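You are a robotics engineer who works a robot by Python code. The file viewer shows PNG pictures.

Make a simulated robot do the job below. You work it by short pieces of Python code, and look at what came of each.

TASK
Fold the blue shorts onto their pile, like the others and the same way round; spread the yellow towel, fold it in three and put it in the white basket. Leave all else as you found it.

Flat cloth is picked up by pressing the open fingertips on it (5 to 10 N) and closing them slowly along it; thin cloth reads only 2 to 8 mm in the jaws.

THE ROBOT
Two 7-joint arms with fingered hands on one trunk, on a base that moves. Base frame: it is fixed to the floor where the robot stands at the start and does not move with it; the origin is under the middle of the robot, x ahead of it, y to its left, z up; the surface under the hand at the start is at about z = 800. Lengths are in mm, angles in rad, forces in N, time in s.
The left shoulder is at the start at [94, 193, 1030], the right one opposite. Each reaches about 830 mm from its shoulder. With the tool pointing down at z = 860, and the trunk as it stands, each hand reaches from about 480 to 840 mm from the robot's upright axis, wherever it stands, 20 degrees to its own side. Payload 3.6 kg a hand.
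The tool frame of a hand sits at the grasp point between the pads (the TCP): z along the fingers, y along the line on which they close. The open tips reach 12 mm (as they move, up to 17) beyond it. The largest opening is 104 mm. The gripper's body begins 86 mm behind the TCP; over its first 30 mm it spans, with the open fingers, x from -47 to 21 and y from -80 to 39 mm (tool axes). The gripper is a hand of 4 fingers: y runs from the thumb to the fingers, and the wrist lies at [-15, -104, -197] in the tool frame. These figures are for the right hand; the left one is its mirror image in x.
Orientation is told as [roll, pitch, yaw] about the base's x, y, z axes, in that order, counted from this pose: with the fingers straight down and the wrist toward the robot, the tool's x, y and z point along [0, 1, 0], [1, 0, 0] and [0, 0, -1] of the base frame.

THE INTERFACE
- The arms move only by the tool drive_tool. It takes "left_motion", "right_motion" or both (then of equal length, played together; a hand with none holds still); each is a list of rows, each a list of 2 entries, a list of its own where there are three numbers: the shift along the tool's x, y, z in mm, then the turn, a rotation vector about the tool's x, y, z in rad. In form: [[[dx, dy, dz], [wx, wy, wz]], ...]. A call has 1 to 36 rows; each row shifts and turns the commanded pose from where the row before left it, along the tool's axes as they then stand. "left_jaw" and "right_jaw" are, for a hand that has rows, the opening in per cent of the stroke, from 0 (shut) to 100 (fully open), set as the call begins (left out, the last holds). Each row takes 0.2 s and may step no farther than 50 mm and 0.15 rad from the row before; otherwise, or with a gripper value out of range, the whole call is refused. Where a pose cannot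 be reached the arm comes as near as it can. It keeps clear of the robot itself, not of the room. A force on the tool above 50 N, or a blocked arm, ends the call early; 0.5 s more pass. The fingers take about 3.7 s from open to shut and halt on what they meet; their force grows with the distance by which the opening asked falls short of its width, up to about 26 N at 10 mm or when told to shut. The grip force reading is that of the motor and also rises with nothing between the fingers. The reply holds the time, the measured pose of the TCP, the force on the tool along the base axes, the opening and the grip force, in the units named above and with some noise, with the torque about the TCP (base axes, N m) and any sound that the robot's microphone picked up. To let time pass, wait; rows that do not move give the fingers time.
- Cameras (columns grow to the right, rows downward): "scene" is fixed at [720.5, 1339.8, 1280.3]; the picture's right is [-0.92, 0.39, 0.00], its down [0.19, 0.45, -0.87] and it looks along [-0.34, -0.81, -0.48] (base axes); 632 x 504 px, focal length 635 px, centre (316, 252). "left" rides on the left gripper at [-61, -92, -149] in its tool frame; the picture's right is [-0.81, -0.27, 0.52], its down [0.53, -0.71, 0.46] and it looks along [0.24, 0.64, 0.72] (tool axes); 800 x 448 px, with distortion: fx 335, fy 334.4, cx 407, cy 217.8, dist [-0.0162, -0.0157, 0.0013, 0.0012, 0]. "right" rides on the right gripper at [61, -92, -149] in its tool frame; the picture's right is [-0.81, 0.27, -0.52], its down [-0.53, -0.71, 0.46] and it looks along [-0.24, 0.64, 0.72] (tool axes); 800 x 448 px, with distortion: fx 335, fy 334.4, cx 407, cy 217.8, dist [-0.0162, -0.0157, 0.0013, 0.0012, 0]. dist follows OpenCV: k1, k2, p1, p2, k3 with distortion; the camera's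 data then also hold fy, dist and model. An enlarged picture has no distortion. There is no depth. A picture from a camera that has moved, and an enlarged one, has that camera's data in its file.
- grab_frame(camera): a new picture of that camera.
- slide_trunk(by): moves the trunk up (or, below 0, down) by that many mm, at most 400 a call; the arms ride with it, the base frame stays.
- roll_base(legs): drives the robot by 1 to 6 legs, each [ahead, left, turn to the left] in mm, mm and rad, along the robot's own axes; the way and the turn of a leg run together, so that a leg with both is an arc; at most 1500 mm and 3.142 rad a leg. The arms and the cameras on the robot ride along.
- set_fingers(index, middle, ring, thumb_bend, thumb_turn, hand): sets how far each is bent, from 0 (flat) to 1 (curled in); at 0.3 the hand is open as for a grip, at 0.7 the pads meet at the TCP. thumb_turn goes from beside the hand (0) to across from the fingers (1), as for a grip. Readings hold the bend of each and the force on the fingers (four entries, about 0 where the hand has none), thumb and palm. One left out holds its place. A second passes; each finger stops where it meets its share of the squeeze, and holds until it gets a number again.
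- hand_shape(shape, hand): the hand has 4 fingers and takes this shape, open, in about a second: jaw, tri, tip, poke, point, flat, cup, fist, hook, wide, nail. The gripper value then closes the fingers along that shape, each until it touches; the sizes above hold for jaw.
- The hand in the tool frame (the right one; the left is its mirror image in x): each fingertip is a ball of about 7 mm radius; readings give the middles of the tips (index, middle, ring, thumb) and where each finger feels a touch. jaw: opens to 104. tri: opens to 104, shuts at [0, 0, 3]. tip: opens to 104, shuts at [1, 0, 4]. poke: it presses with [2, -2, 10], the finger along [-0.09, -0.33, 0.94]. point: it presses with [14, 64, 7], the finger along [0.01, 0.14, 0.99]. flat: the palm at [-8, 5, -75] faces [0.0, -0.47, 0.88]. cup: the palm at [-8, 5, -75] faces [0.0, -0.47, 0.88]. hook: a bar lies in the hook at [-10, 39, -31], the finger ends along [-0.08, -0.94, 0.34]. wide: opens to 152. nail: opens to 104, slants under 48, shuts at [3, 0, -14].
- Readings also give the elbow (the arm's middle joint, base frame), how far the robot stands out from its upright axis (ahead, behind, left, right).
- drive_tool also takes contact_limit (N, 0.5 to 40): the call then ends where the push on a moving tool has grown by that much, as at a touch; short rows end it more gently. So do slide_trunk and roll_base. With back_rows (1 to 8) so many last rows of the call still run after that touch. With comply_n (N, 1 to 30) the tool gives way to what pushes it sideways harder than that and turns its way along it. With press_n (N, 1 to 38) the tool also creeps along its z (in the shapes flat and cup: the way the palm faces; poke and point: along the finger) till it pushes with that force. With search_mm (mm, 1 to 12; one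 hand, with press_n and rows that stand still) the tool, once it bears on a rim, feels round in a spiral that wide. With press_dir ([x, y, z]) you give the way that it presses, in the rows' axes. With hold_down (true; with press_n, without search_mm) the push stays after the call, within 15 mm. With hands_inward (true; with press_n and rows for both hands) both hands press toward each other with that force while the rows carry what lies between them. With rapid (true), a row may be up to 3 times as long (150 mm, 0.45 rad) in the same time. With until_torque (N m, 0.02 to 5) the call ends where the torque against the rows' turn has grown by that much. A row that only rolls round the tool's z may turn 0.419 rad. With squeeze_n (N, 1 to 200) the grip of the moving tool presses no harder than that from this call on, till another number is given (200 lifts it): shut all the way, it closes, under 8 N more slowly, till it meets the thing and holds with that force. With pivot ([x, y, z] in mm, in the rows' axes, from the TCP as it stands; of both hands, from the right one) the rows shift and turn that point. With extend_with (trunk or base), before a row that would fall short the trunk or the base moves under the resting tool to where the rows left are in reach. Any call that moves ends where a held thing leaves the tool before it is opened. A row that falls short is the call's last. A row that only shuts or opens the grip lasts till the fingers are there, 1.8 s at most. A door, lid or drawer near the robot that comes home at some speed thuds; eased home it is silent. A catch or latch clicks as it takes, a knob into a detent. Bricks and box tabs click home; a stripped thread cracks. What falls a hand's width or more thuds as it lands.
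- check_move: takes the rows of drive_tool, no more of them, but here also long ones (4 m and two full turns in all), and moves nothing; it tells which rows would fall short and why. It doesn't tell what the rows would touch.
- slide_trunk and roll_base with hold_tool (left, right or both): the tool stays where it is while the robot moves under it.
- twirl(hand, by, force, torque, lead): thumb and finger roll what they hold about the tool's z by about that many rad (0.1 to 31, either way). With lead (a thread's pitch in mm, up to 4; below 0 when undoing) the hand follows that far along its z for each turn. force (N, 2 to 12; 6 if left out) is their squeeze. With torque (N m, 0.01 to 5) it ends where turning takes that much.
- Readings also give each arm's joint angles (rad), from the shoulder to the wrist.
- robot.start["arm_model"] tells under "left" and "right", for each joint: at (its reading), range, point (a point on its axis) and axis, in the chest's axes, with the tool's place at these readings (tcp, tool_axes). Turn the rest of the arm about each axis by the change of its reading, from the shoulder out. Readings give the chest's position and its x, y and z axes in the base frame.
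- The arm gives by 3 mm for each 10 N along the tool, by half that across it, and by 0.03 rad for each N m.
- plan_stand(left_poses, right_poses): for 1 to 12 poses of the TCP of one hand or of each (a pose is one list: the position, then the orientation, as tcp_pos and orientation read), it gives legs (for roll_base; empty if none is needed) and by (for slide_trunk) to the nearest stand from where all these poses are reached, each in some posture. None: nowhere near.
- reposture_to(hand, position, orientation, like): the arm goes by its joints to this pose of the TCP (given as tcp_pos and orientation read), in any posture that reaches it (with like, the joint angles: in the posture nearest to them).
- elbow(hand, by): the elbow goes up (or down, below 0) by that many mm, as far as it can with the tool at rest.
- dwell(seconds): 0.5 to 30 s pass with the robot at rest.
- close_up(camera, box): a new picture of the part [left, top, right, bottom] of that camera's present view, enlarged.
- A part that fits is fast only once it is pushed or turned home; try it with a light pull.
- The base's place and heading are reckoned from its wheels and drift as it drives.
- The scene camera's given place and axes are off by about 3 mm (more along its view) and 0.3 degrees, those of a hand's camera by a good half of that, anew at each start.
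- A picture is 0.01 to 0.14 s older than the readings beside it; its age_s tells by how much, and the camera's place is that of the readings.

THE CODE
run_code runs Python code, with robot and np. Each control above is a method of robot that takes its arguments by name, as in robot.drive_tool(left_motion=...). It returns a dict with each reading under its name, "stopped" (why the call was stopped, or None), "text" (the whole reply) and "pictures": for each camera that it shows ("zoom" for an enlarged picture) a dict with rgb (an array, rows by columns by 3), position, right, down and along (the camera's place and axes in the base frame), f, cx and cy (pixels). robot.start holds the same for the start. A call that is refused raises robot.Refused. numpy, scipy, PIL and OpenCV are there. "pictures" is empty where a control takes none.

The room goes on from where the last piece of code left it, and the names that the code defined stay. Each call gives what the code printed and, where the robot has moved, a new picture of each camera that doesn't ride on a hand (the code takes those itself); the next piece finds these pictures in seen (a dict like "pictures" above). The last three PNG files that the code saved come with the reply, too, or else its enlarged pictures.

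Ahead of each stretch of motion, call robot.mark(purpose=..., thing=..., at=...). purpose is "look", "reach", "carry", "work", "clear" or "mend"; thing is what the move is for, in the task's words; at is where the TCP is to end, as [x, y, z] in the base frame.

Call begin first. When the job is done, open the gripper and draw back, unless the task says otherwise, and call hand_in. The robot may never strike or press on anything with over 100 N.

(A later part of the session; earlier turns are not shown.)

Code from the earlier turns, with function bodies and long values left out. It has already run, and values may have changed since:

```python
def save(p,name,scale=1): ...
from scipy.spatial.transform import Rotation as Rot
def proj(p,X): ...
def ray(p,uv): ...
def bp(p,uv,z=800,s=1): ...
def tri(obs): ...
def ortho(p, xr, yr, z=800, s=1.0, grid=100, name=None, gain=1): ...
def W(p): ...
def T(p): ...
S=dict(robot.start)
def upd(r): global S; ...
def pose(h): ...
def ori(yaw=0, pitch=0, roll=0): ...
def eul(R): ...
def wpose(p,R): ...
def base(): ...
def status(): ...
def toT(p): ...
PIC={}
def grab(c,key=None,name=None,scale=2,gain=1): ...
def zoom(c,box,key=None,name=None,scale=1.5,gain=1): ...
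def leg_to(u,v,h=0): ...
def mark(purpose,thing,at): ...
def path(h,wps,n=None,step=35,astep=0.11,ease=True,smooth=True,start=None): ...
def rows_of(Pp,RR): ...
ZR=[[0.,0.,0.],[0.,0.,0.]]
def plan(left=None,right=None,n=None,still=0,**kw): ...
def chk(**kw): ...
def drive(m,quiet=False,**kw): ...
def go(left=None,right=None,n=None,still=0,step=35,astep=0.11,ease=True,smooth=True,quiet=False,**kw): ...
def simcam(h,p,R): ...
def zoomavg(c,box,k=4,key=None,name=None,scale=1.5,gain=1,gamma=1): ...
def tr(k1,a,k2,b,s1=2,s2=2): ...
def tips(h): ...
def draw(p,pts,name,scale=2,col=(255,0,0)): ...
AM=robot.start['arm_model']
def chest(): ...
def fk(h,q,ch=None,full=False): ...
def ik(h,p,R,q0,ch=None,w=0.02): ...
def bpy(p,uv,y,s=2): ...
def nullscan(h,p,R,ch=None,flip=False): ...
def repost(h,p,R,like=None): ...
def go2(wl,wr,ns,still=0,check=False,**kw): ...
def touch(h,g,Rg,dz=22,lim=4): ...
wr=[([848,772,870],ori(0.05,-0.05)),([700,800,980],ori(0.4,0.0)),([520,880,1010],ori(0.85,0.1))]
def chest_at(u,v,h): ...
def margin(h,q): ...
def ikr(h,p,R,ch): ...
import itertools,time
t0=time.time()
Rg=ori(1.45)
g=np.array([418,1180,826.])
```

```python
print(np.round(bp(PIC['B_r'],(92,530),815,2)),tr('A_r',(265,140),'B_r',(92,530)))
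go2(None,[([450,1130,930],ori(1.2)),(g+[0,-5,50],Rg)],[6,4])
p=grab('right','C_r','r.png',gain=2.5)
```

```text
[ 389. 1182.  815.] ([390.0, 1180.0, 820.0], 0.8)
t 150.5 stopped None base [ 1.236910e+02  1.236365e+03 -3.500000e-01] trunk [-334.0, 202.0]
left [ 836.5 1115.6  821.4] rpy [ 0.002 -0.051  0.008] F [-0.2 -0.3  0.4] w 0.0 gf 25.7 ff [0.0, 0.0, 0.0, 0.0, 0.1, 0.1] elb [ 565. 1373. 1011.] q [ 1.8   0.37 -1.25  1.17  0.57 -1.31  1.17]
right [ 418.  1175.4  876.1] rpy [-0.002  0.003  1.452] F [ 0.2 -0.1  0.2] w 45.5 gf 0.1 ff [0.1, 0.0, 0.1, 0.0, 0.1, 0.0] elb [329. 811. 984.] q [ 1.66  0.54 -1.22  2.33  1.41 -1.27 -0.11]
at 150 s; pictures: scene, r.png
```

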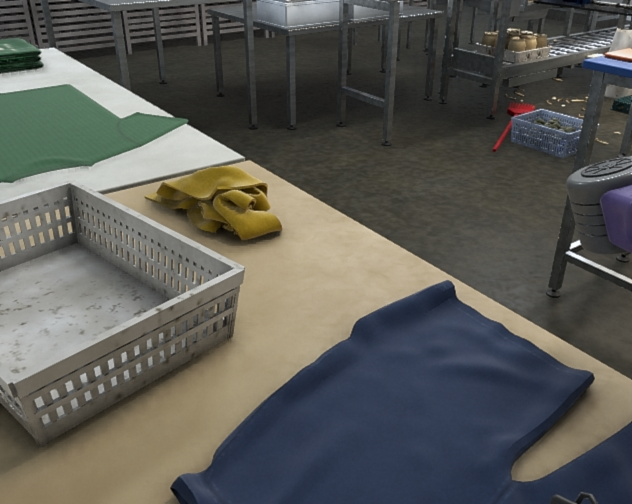

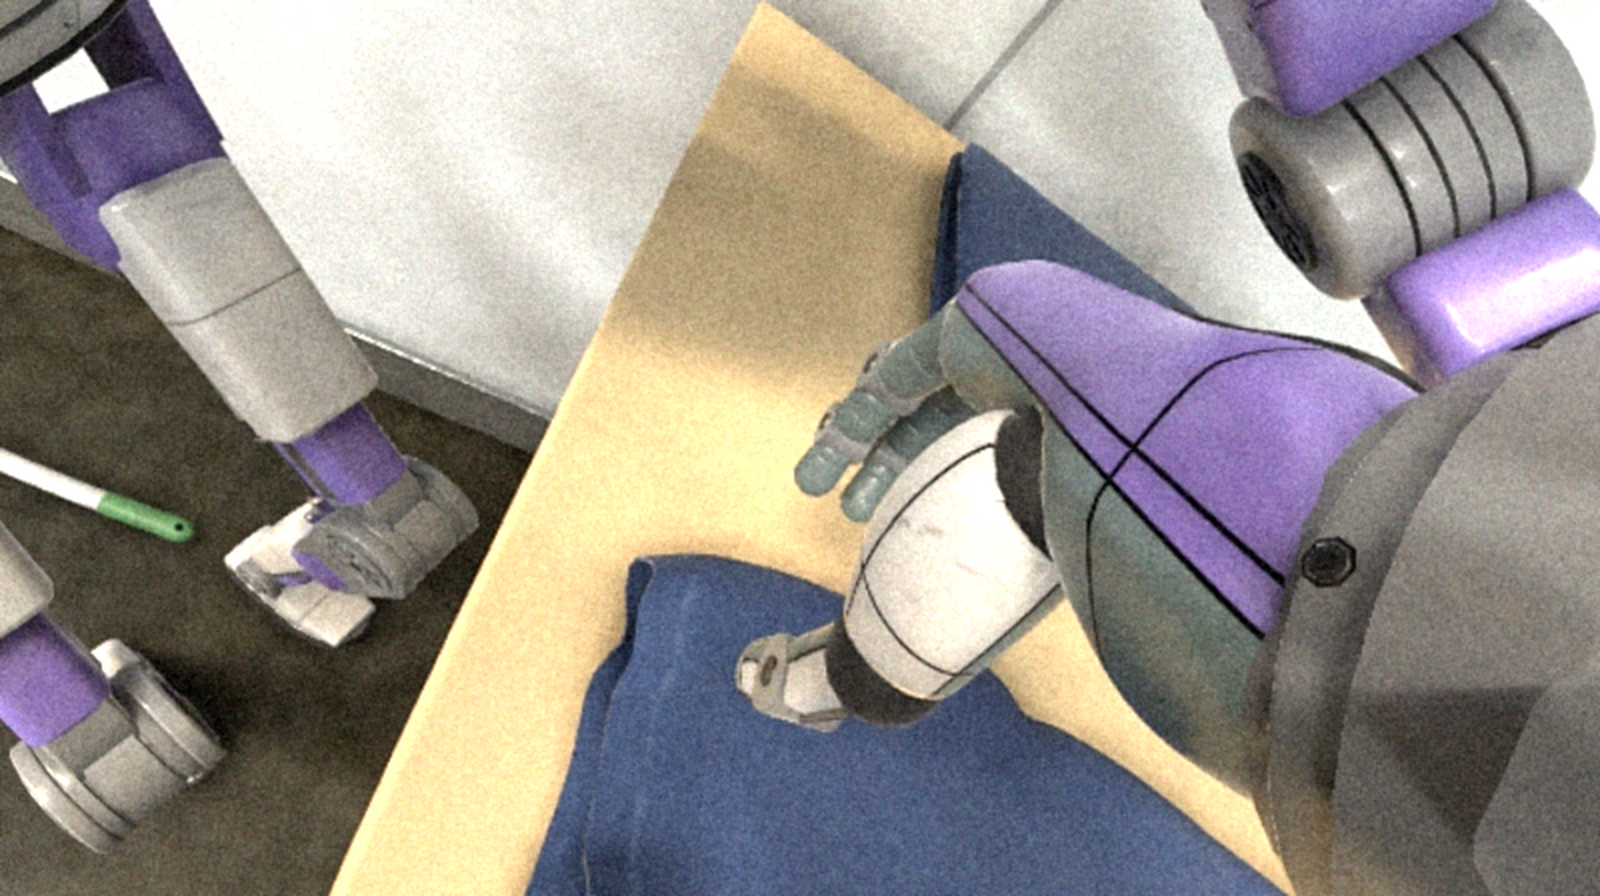

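```python
print('handle',np.round(bp(p,(192,532),12,2)),np.round(bp(p,(0,458),12,2)),'earlier',np.round(bp(PIC['A_r'],(18,468),12,2)))
print('foot',np.round(bp(p,(225,560),40,2)),np.round(bp(p,(335,645),40,2)))
c1=np.array(tr('C_r',(640,560),'B_r',(92,530))[0]);print(c1,[np.round(bp(p,uv,815,2)) for uv in [(700,555),(840,595)]])
g=np.array([c1[0]+24,c1[1]-12,826.]);Rg=ori(1.48)
q=dict(p);q['rgb']=np.clip(p['rgb']*2.5,0,255).astype('uint8')
draw(q,[g-[0,0,12]+Rg@np.array(t) for t in S['right_fingertips']],'z1.png')
```

```text
handle [  16. 1345.   12.] [-204. 1337.   12.] earlier [  20. 1343.   12.]
foot [  73. 1322.   40.] [ 227. 1275.   40.]
[ 387. 1187.  806.] [array([ 405., 1195.,  815.]), array([ 463., 1203.,  815.])]
at 150 s; pictures: z1.png
```

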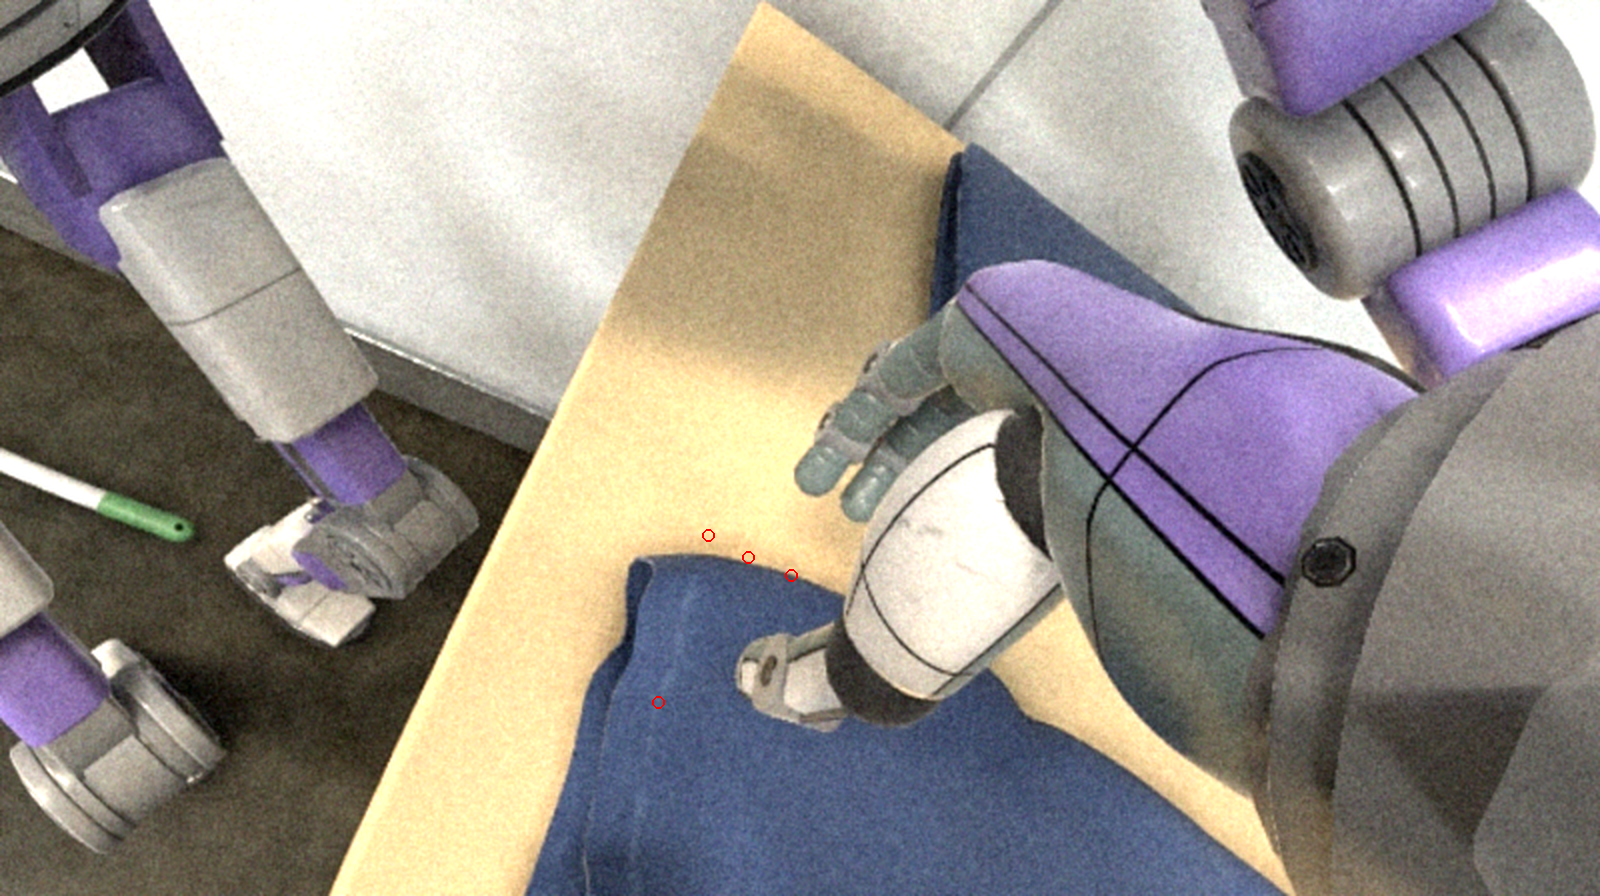

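```python
g=np.array([413,1181,826.]);Rg=ori(1.45)
go(right=[(g,Rg)],step=25,quiet=True)
touch('right',g,Rg)
drive({'right_motion':[ZR]*3},right_jaw=0,press_n=4)
grab('right','D_r','r.png',gain=2.5)
```

```text
["stopped in row 6 (right hand): the force on the tool changed by as much as was asked; the commanded pose now lies on the row's line, as far along as the tool got"]
touch [ 413.2 1180.9  813.3] [-0.  -0.2  1. ]
t 156.1 stopped None base [ 1.236910e+02  1.236365e+03 -3.500000e-01] trunk [-334.0, 202.0]
left [ 836.3 1115.5  821.8] rpy [ 0.002 -0.051  0.008] F [-0.2 -0.4  0.3] w 0.0 gf 26.1 ff [0.1, 0.0, 0.0, 0.0, 0.1, 0.0] elb [ 565. 1373. 1011.] q [ 1.8   0.37 -1.25  1.17  0.57 -1.31  1.17]
right [ 413.4 1180.7  813.9] rpy [ 0.003 -0.002  1.443] F [ 0.5 -0.5  4.2] w 0.0 gf 26.0 ff [0.1, 0.0, 0.1, 0.0, 0.1, 0.1] elb [307. 814. 949.] q [ 1.53  0.56 -1.32  2.3   1.24 -1.2  -0.18]
at 156 s; pictures: scene, r.png
```

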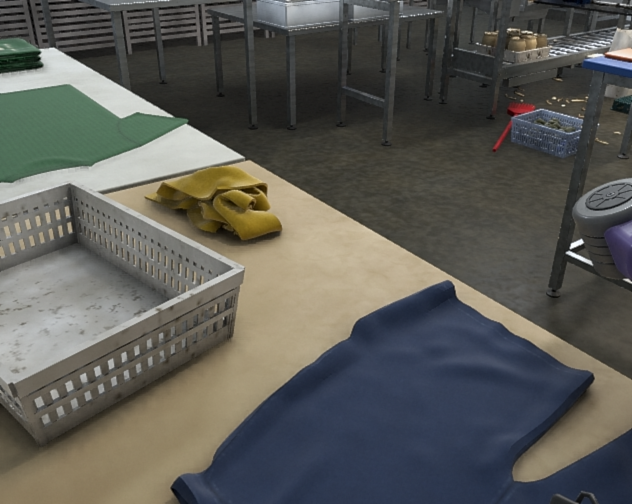

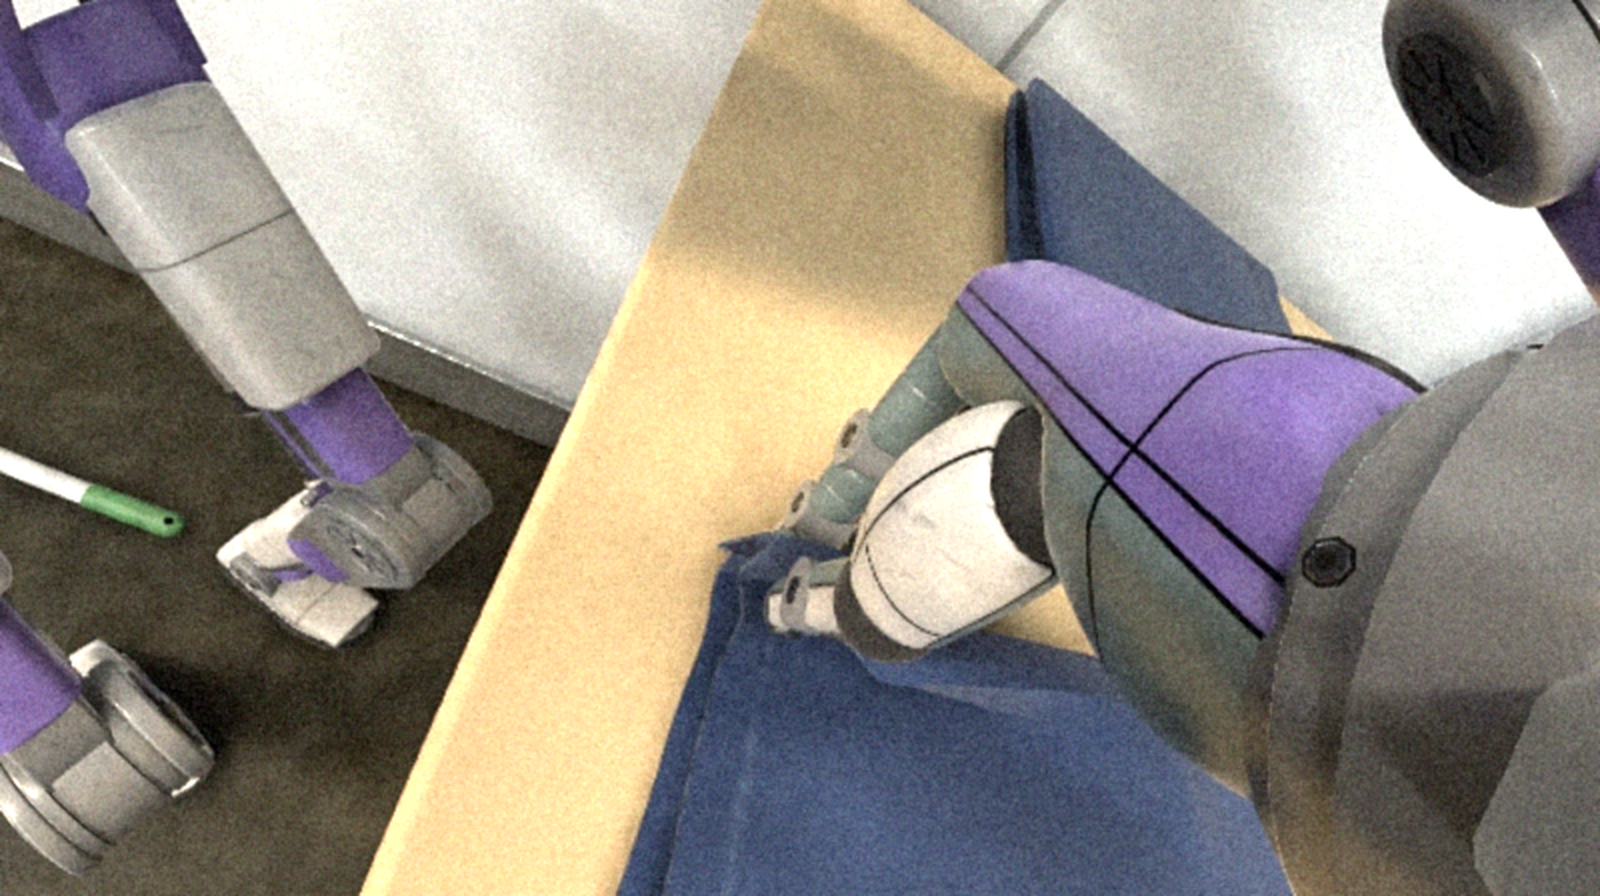

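```python
mark('work','blue shorts',[428,672,828])
wl=[([837,1110,860],ori(0,-0.05,0)),([838,1088,900],ori(-0.1,-0.1,0.1))]
wr=[([415,1155,900],ori(1.45)),([422,1075,1005],ori(1.45))]
r=go2(wl,wr,[4,6])
if r is not None:
    bu,bv,bh=base()
    r=upd(robot.roll_base(legs=[leg_to(bu+3,bv-285,bh)]));status()
grab('scene','E_s','s.png',gain=1.8);grab('left','E_l','l.png',gain=2.2);grab('right','E_r','r.png',gain=2.5)
```

```text
t 158.6 stopped None base [ 1.236910e+02  1.236365e+03 -3.500000e-01] trunk [-334.0, 202.0]
left [ 838.6 1088.7  900. ] rpy [ 0.099 -0.1   -0.1  ] F [-0.6 -0.4 -0.3] w 0.0 gf 26.2 ff [0.0, 0.0, 0.0, 0.0, 0.0, 0.0] elb [ 571. 1346. 1049.] q [ 1.93  0.29 -1.24  1.14  0.59 -1.42  1.01]
right [ 422.7 1074.6 1003.3] rpy [ 0.002 -0.005  1.453] F [ 1.  -0.2 -0.7] w 0.0 gf 25.9 ff [0.0, 0.0, 0.0, 0.0, 0.1, 0.0] elb [ 289.  757. 1057.] q [ 1.87  0.77 -0.89  2.25  1.94 -1.45 -0.3 ]
t 161.4 stopped None base [ 1.24606e+02  9.54866e+02 -3.39000e-01] trunk [-334.0, 202.0]
left [840.3 810.7 899.5] rpy [ 0.1   -0.099 -0.097] F [-0.6  0.  -0.2] w 0.0 gf 26.0 ff [0.1, 0.0, 0.1, 0.1, 0.1, 0.0] elb [ 572. 1067. 1049.] q [ 1.93  0.29 -1.24  1.15  0.59 -1.42  1.02]
right [ 424.2  795.  1002.9] rpy [ 0.004 -0.005  1.457] F [ 0.7 -0.1 -0.9] w 0.0 gf 25.7 ff [0.1, 0.1, 0.1, 0.1, 0.1, 0.1] elb [ 292.  477. 1057.] q [ 1.87  0.77 -0.89  2.25  1.95 -1.45 -0.3 ]
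at 162 s; pictures: scene, s.png, l.png, r.png
```

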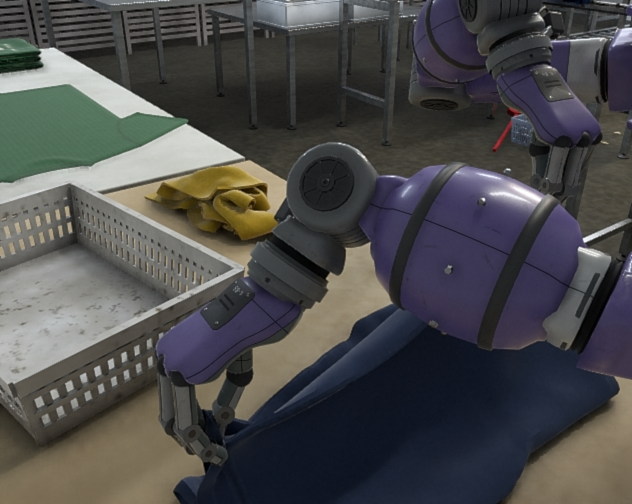

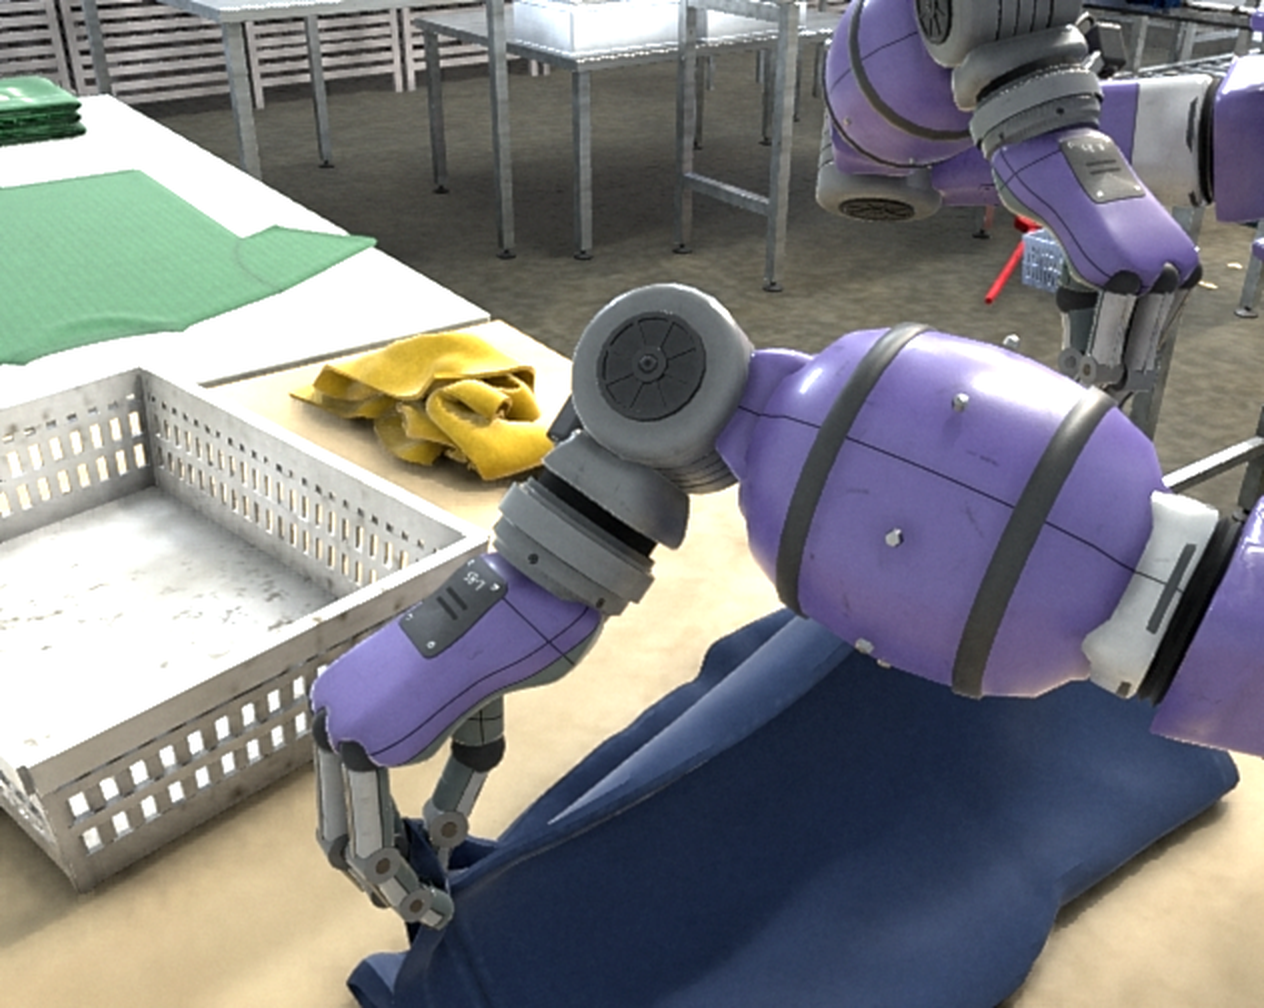

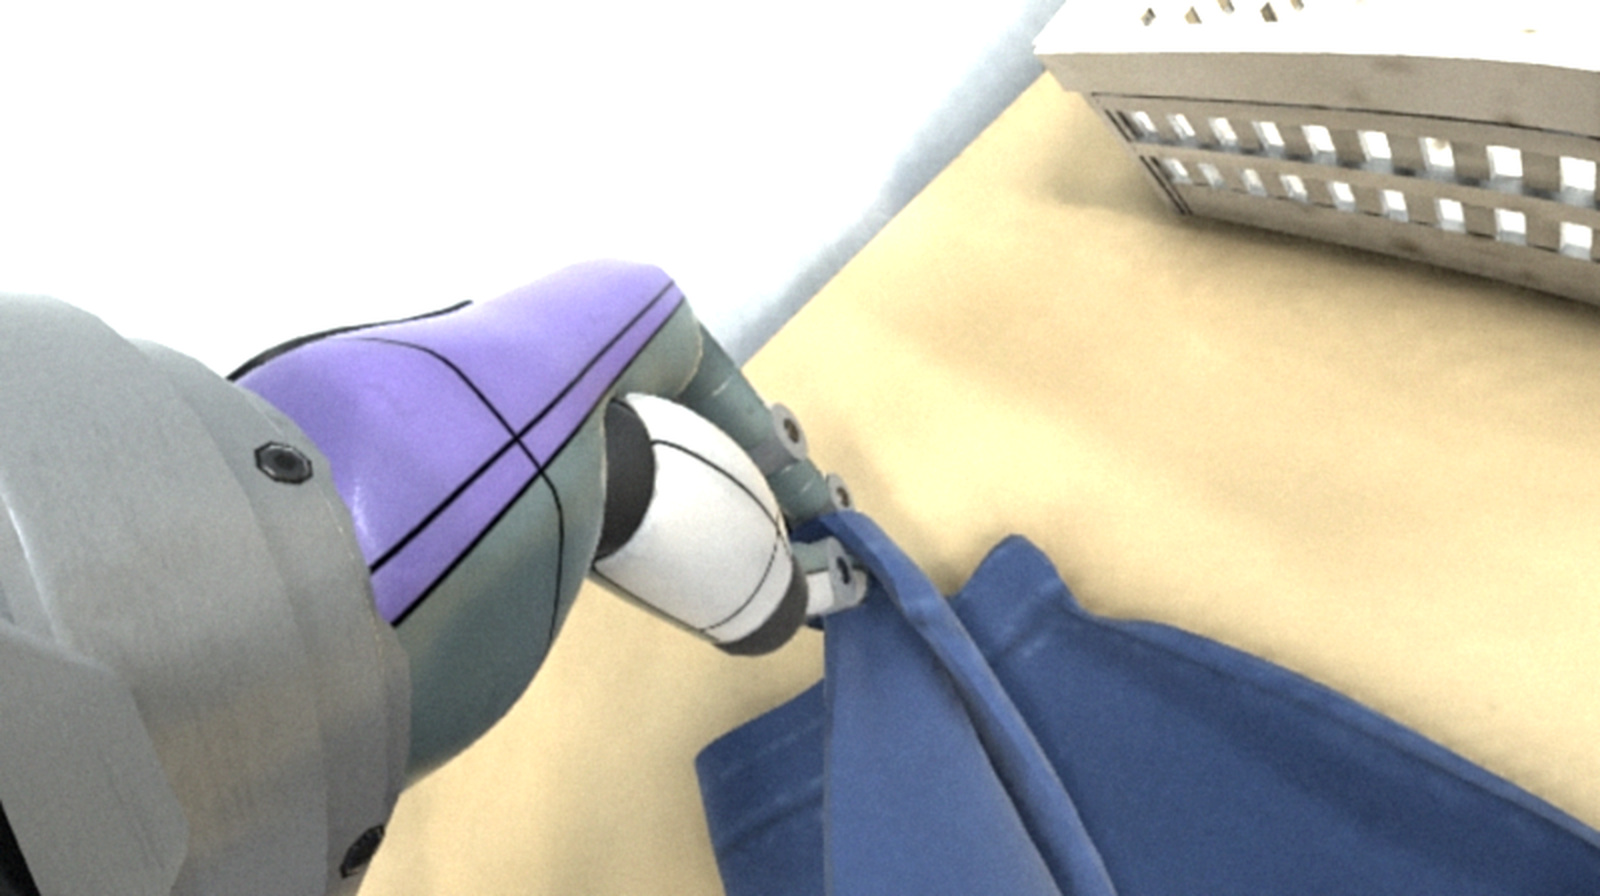

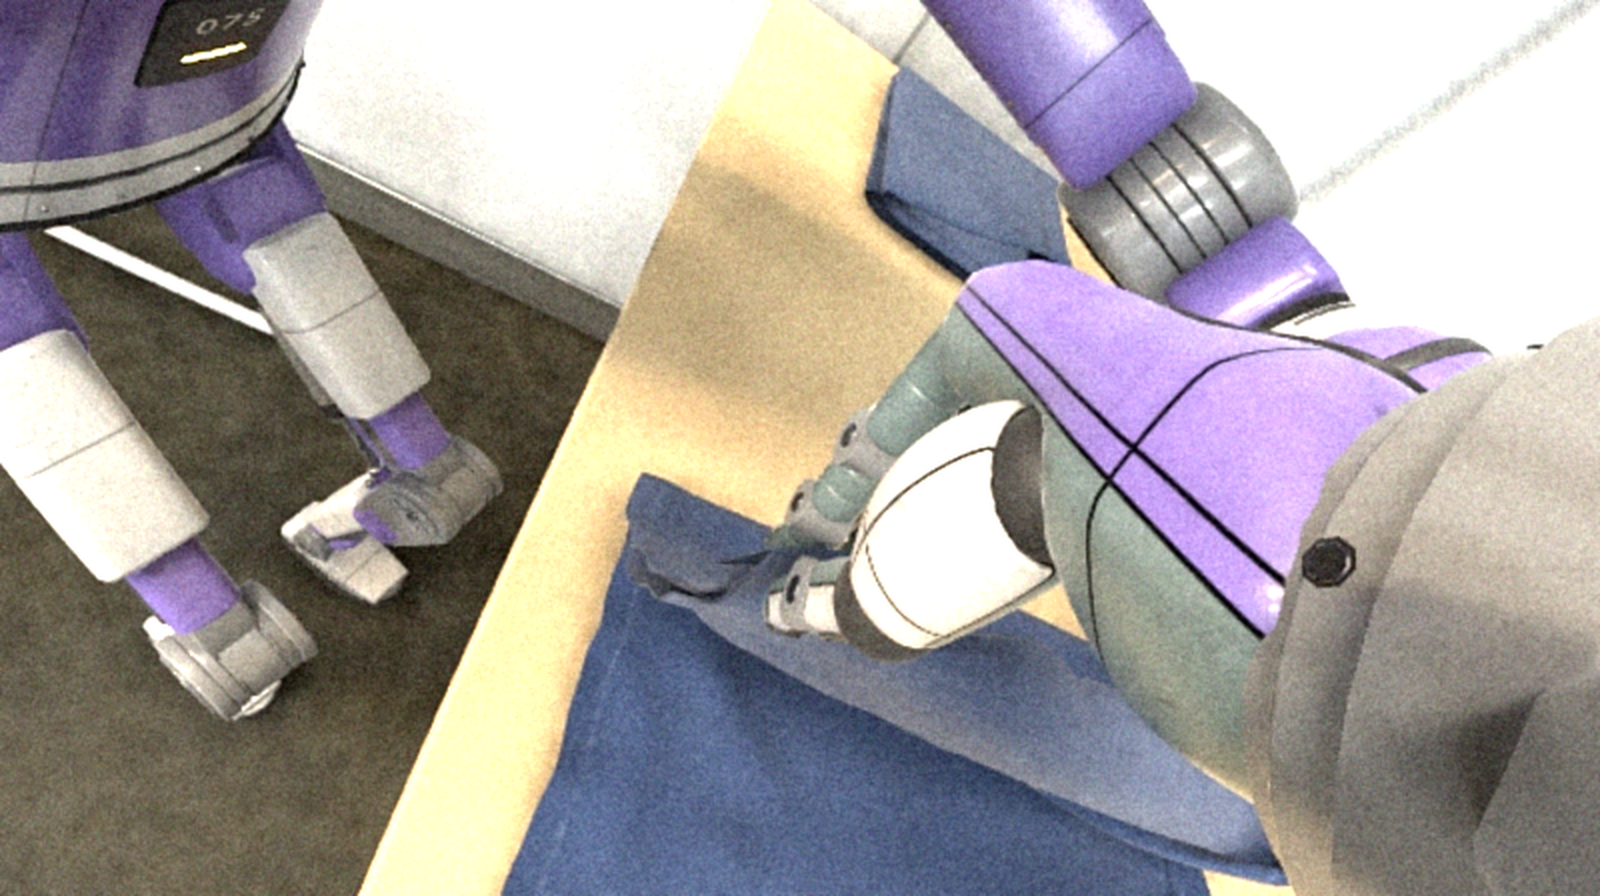

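```python
for z in (810,820,830): print(z,'waist',np.round(bp(PIC['E_l'],(1018,536),z,2)),np.round(bp(PIC['E_l'],(1082,612),z,2)),'scene',np.round(bp(PIC['E_s'],(360,960),z,2)),'hem',np.round(bp(PIC['A_s'],(450,281),z)))
print('fold',np.round(bp(PIC['E_l'],(697,757),815,2)),'inner',np.round(bp(PIC['E_r'],(642,474),812,2)),np.round(bp(PIC['E_s'],(1237,775),812,2)))
print(tr('E_l',(1018,536),'E_s',(350,985)))
```

```text
810 waist [869. 775. 810.] [831. 772. 810.] scene [855. 744. 810.] hem [394. 640. 810.]
820 waist [863. 774. 820.] [827. 771. 820.] scene [858. 753. 820.] hem [406. 651. 820.]
830 waist [856. 773. 830.] [822. 770. 830.] scene [861. 761. 830.] hem [419. 662. 830.]
fold [873. 944. 815.] inner [400. 913. 812.] [409. 908. 812.]
([865.0, 770.0, 823.0], 5.2)
at 162 s; pictures: none, as the robot has not moved
```

```python
wl=[([843,800,870],ori(-0.1,-0.1,0.25)),([846,793,830],ori(-0.1,-0.1,0.4))]
wr=[([425,715,925],ori(1.45,-0.1)),([427,674,832],ori(1.45,-0.25))]
go2(wl,wr,[5,6])
grab('scene','F_s','s.png',gain=1.8);grab('left','F_l','l.png',gain=2.2);grab('right','F_r','r.png',gain=2.5)
```

```text
t 164.7 stopped None base [ 1.24616e+02  9.55376e+02 -3.39000e-01] trunk [-334.0, 202.0]
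left [845.6 794.5 830.6] rpy [ 0.401 -0.101 -0.1  ] F [-2.2 -1.2  0.8] w 0.0 gf 26.3 ff [0.0, 0.1, 0.1, 0.1, 0.1, 0.0] elb [ 540.  971. 1036.] q [ 1.91 -0.03 -1.39  0.64  0.45 -1.35  0.92]
right [427.1 675.3 831.8] rpy [-0.003 -0.248  1.45 ] F [1.7 0.6 0. ] w 0.0 gf 26.0 ff [0.0, 0.1, 0.0, 0.0, 0.0, 0.0] elb [ 144.  450. 1001.] q [ 1.24  1.16 -0.84  1.99  2.06 -1.22 -1.24]
at 165 s; pictures: scene, s.png, l.png, r.png
```

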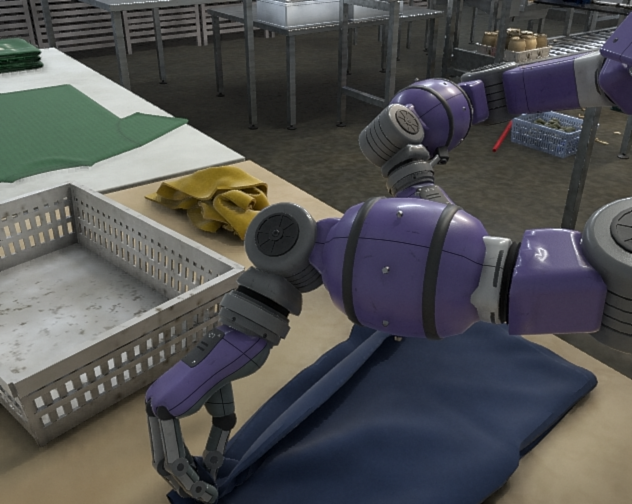

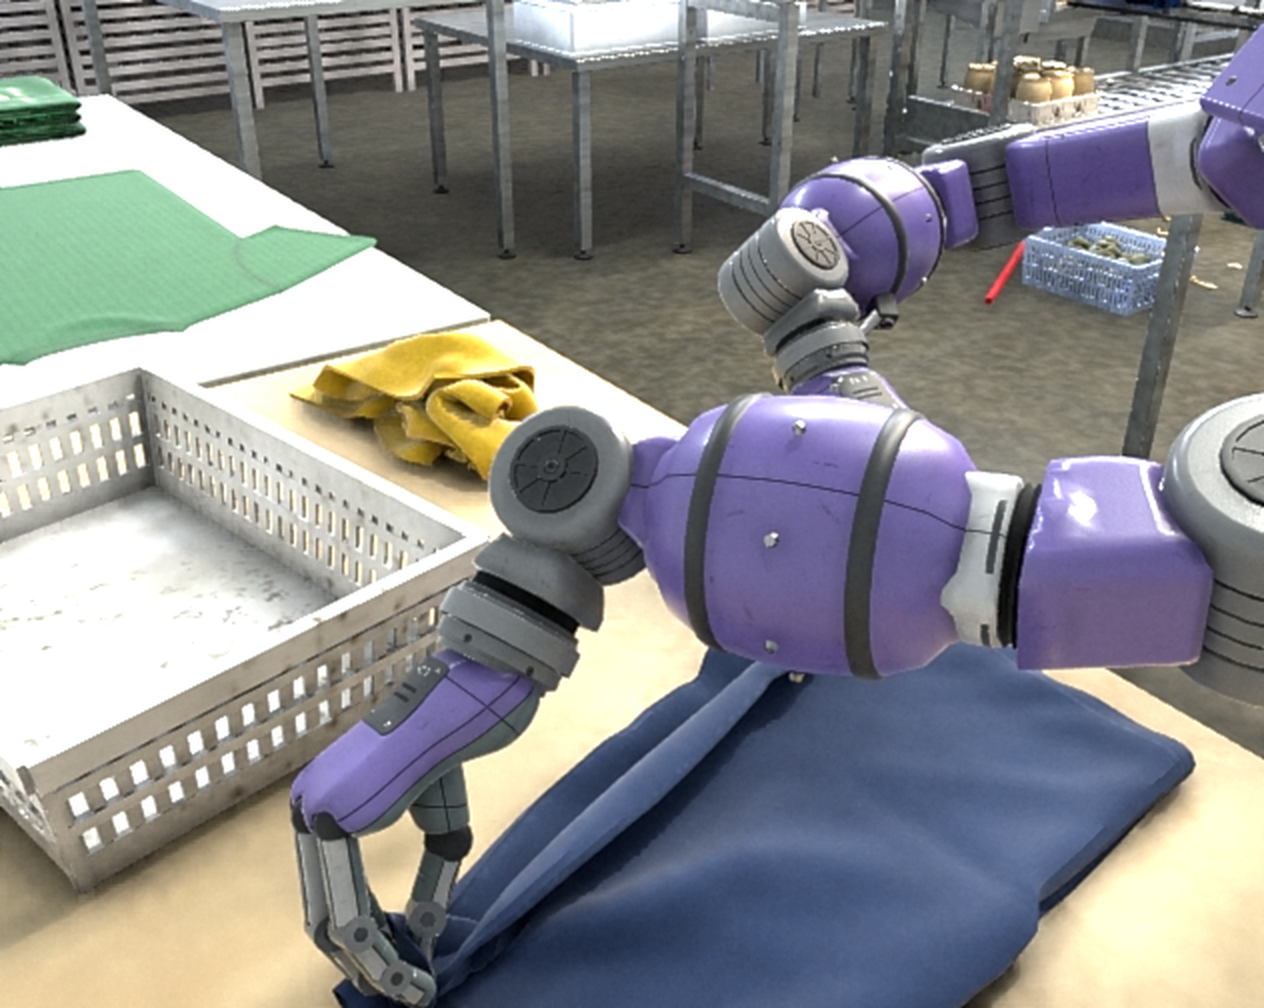

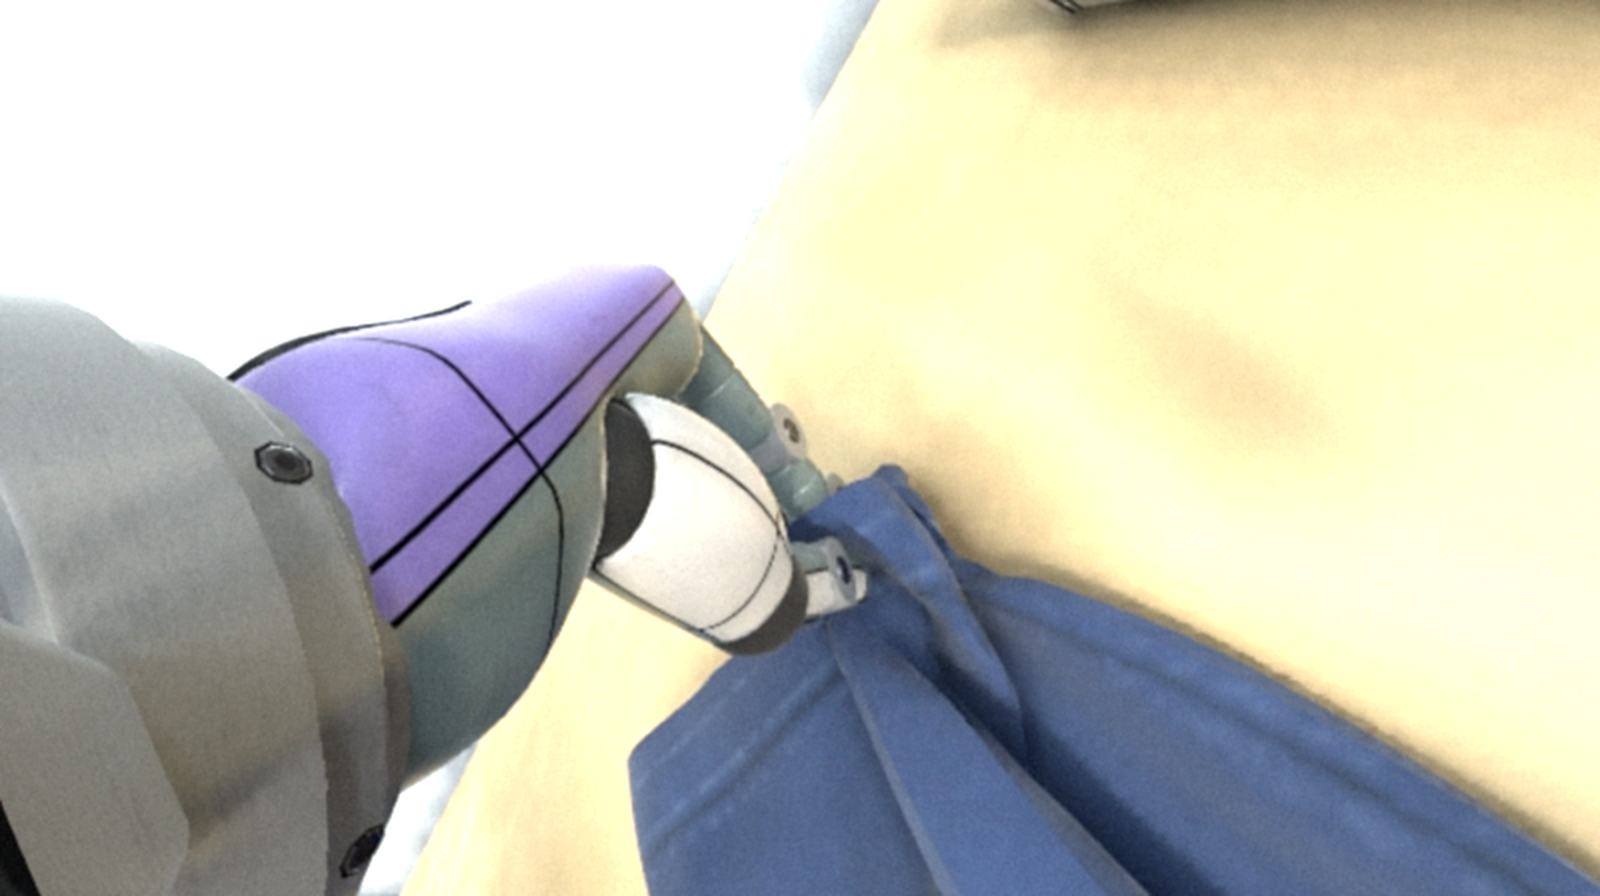

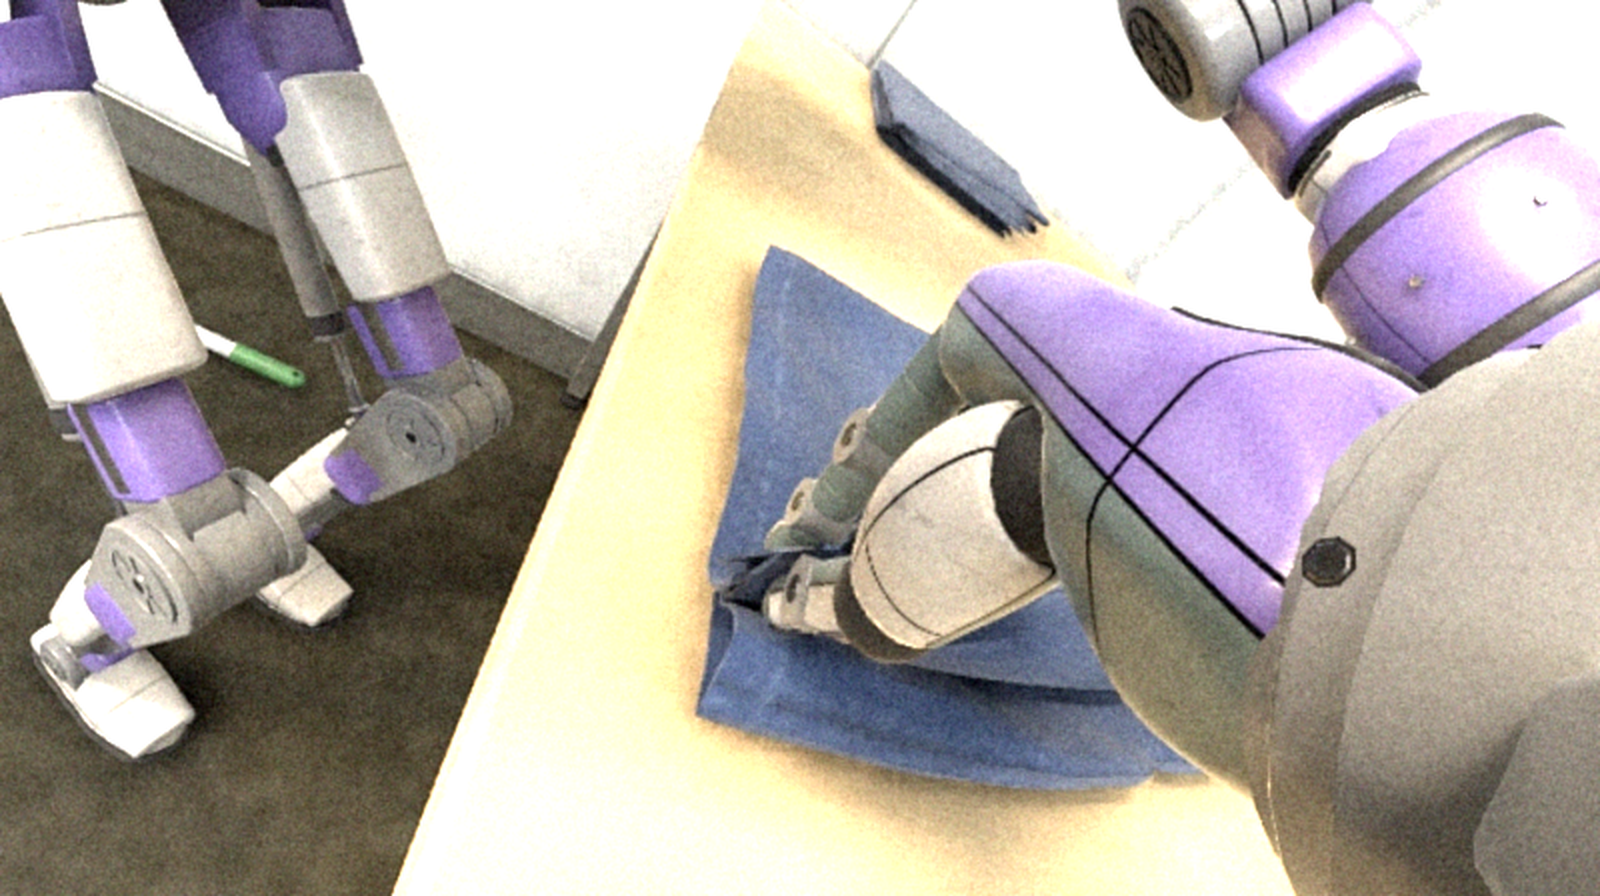

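```python
pl=PIC['F_l'];pr=PIC['F_r']
for z in (812,822): print(z,'fold',np.round(bp(pl,(632,760),z,2)),'corner',np.round(bp(pl,(888,467),z,2)),np.round(bp(pl,(960,555),z,2)),'hem',np.round(bp(pr,(697,714),z,2)),'inner',np.round(bp(pr,(772,246),z,2)))
p=zoomavg('left',[300,200,560,448],key='F_lz',name='z1.png',scale=2,gain=3)
p=zoomavg('right',[330,230,480,400],key='F_rz',name='z2.png',scale=2,gain=3)
```

```text
812 fold [883. 965. 812.] corner [872. 773. 812.] [830. 766. 812.] hem [411. 635. 812.] inner [405. 891. 812.]
822 fold [871. 943. 822.] corner [861. 767. 822.] [822. 760. 822.] hem [407. 630. 822.] inner [401. 868. 822.]
at 165 s; pictures: z1.png, z2.png
```

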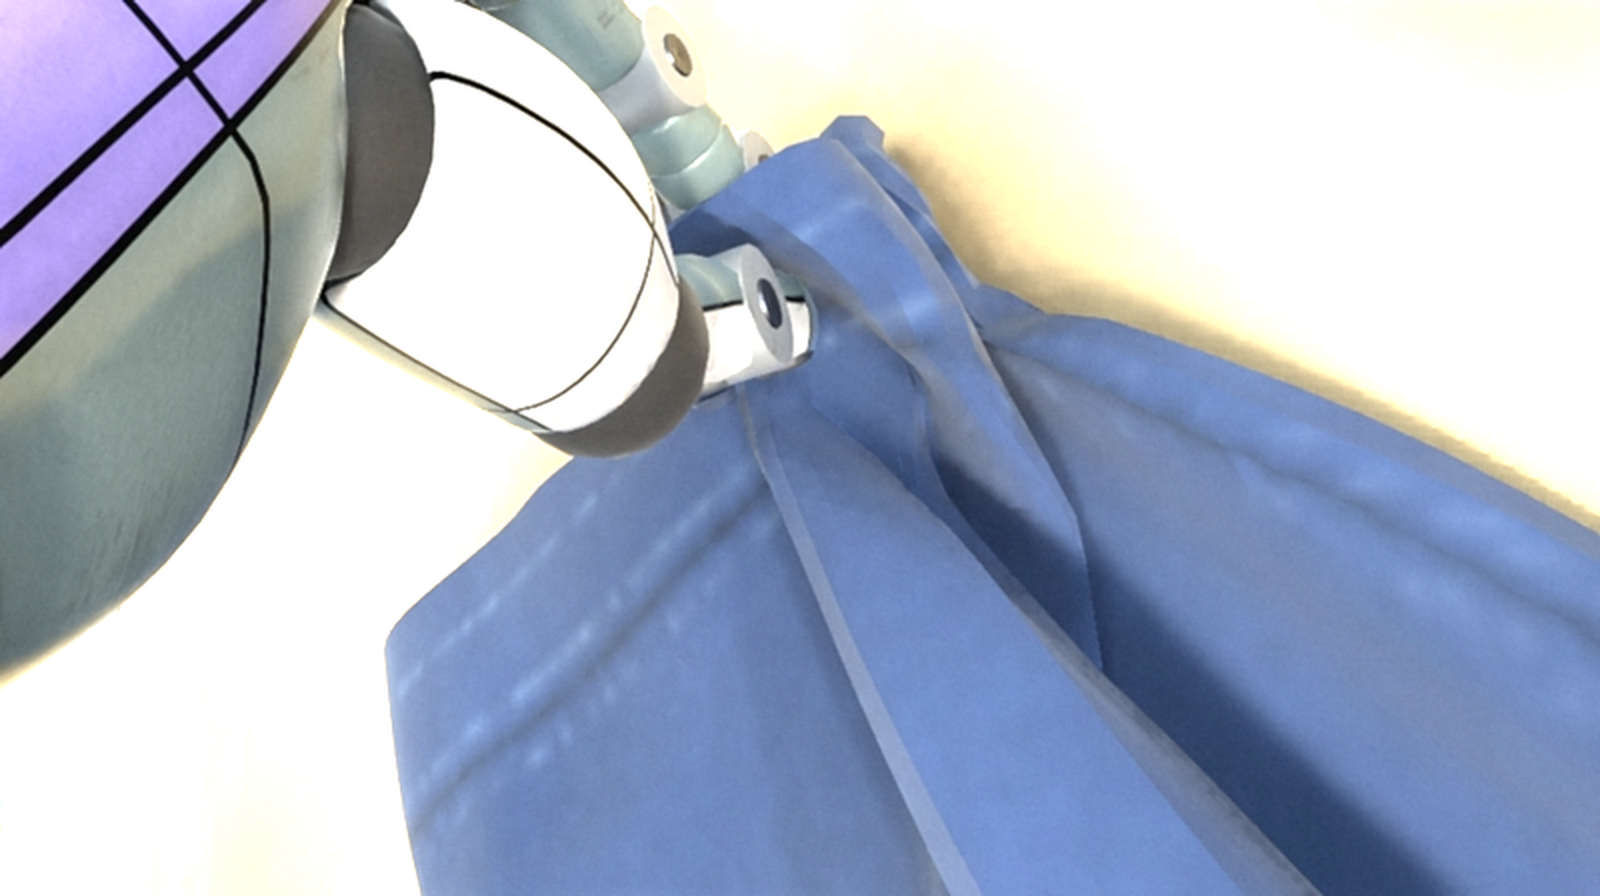

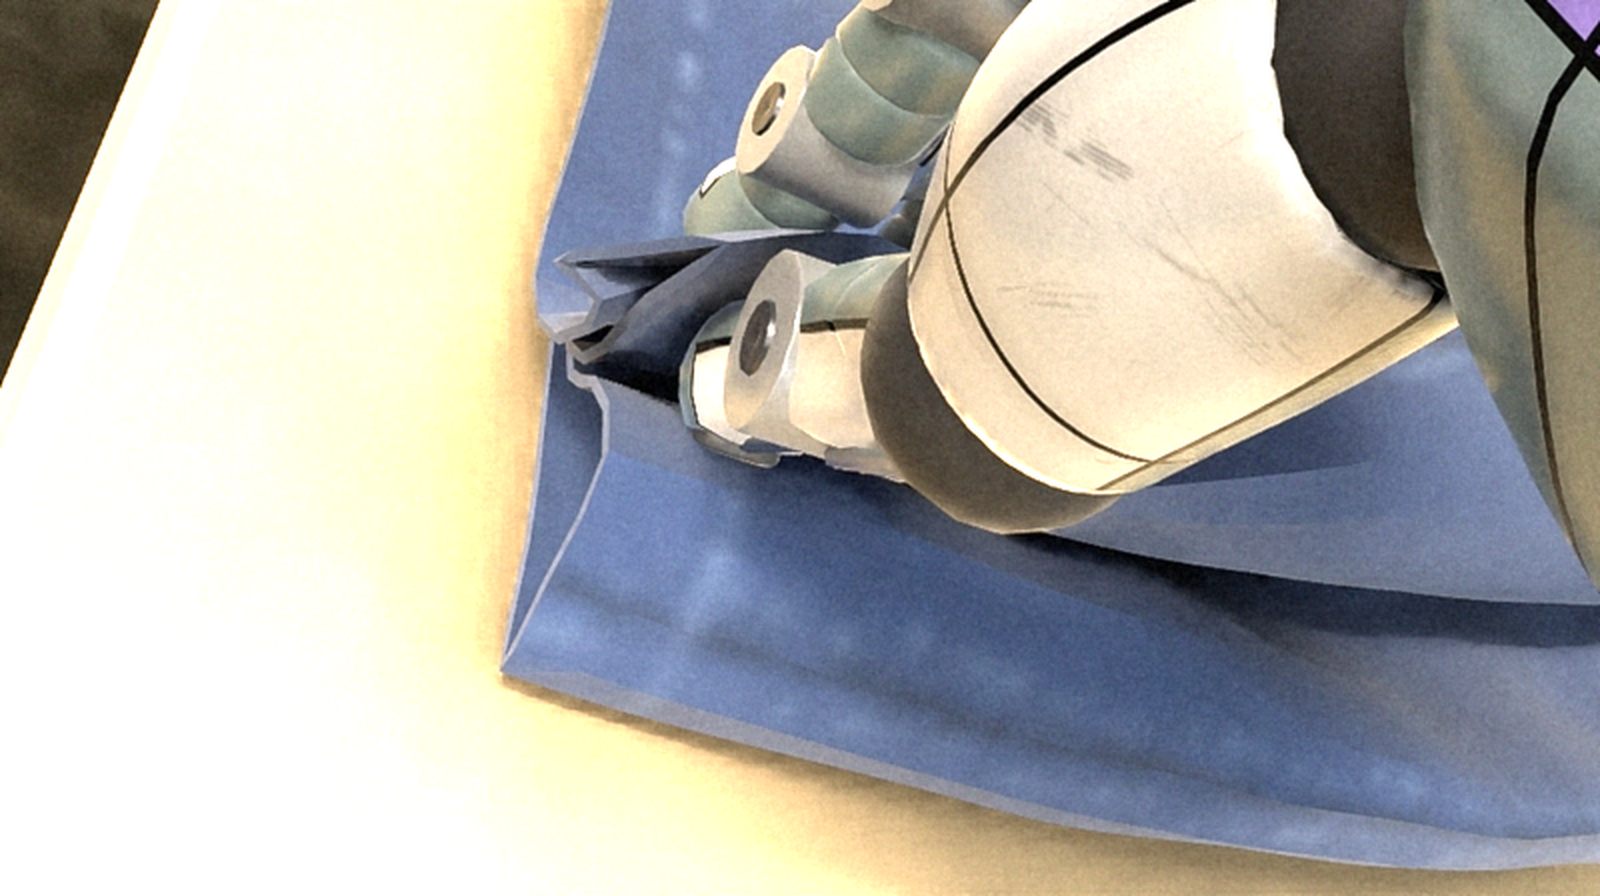

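```python
mark('clear','blue shorts',[430,615,900])
drive({'left_motion':[ZR]*2,'right_motion':[ZR]*2},left_jaw=35,right_jaw=35,quiet=True)
wl=[([848,775,842],ori(-0.1,-0.1,0.4)),([835,770,900],ori(-0.15,-0.1,0.25)),([760,830,980],ori(-0.2,0,0))]
wr=[([427,640,835],ori(1.45,-0.25)),([430,605,870],ori(1.4,-0.2)),([450,600,960],ori(1.0,0))]
go2(wl,wr,[3,3,6])
grab('scene','G_s','s.png',gain=1.8);grab('left','G_l','l.png',gain=2.2);grab('right','G_r','r.png',gain=2.5)
```

```text
t 169.2 stopped None base [ 1.24616e+02  9.55376e+02 -3.39000e-01] trunk [-334.0, 202.0]
left [760.1 829.8 980.1] rpy [-0.004  0.002 -0.196] F [0.3 0.  0. ] w 36.6 gf 0.1 ff [0.1, 0.1, 0.1, 0.1, 0.0, 0.0] elb [ 579. 1126. 1081.] q [ 2.02  0.48 -1.16  1.55  0.86 -1.63  1.05]
right [449.6 599.4 960.2] rpy [0.    0.    0.998] F [ 0.1 -0.2  0. ] w 37.4 gf 0.1 ff [0.1, 0.1, 0.1, 0.0, 0.0, 0.1] elb [ 141.  437. 1059.] q [ 1.56  1.26 -0.71  2.03  1.93 -1.39 -0.61]
at 169 s; pictures: scene, s.png, l.png, r.png
```

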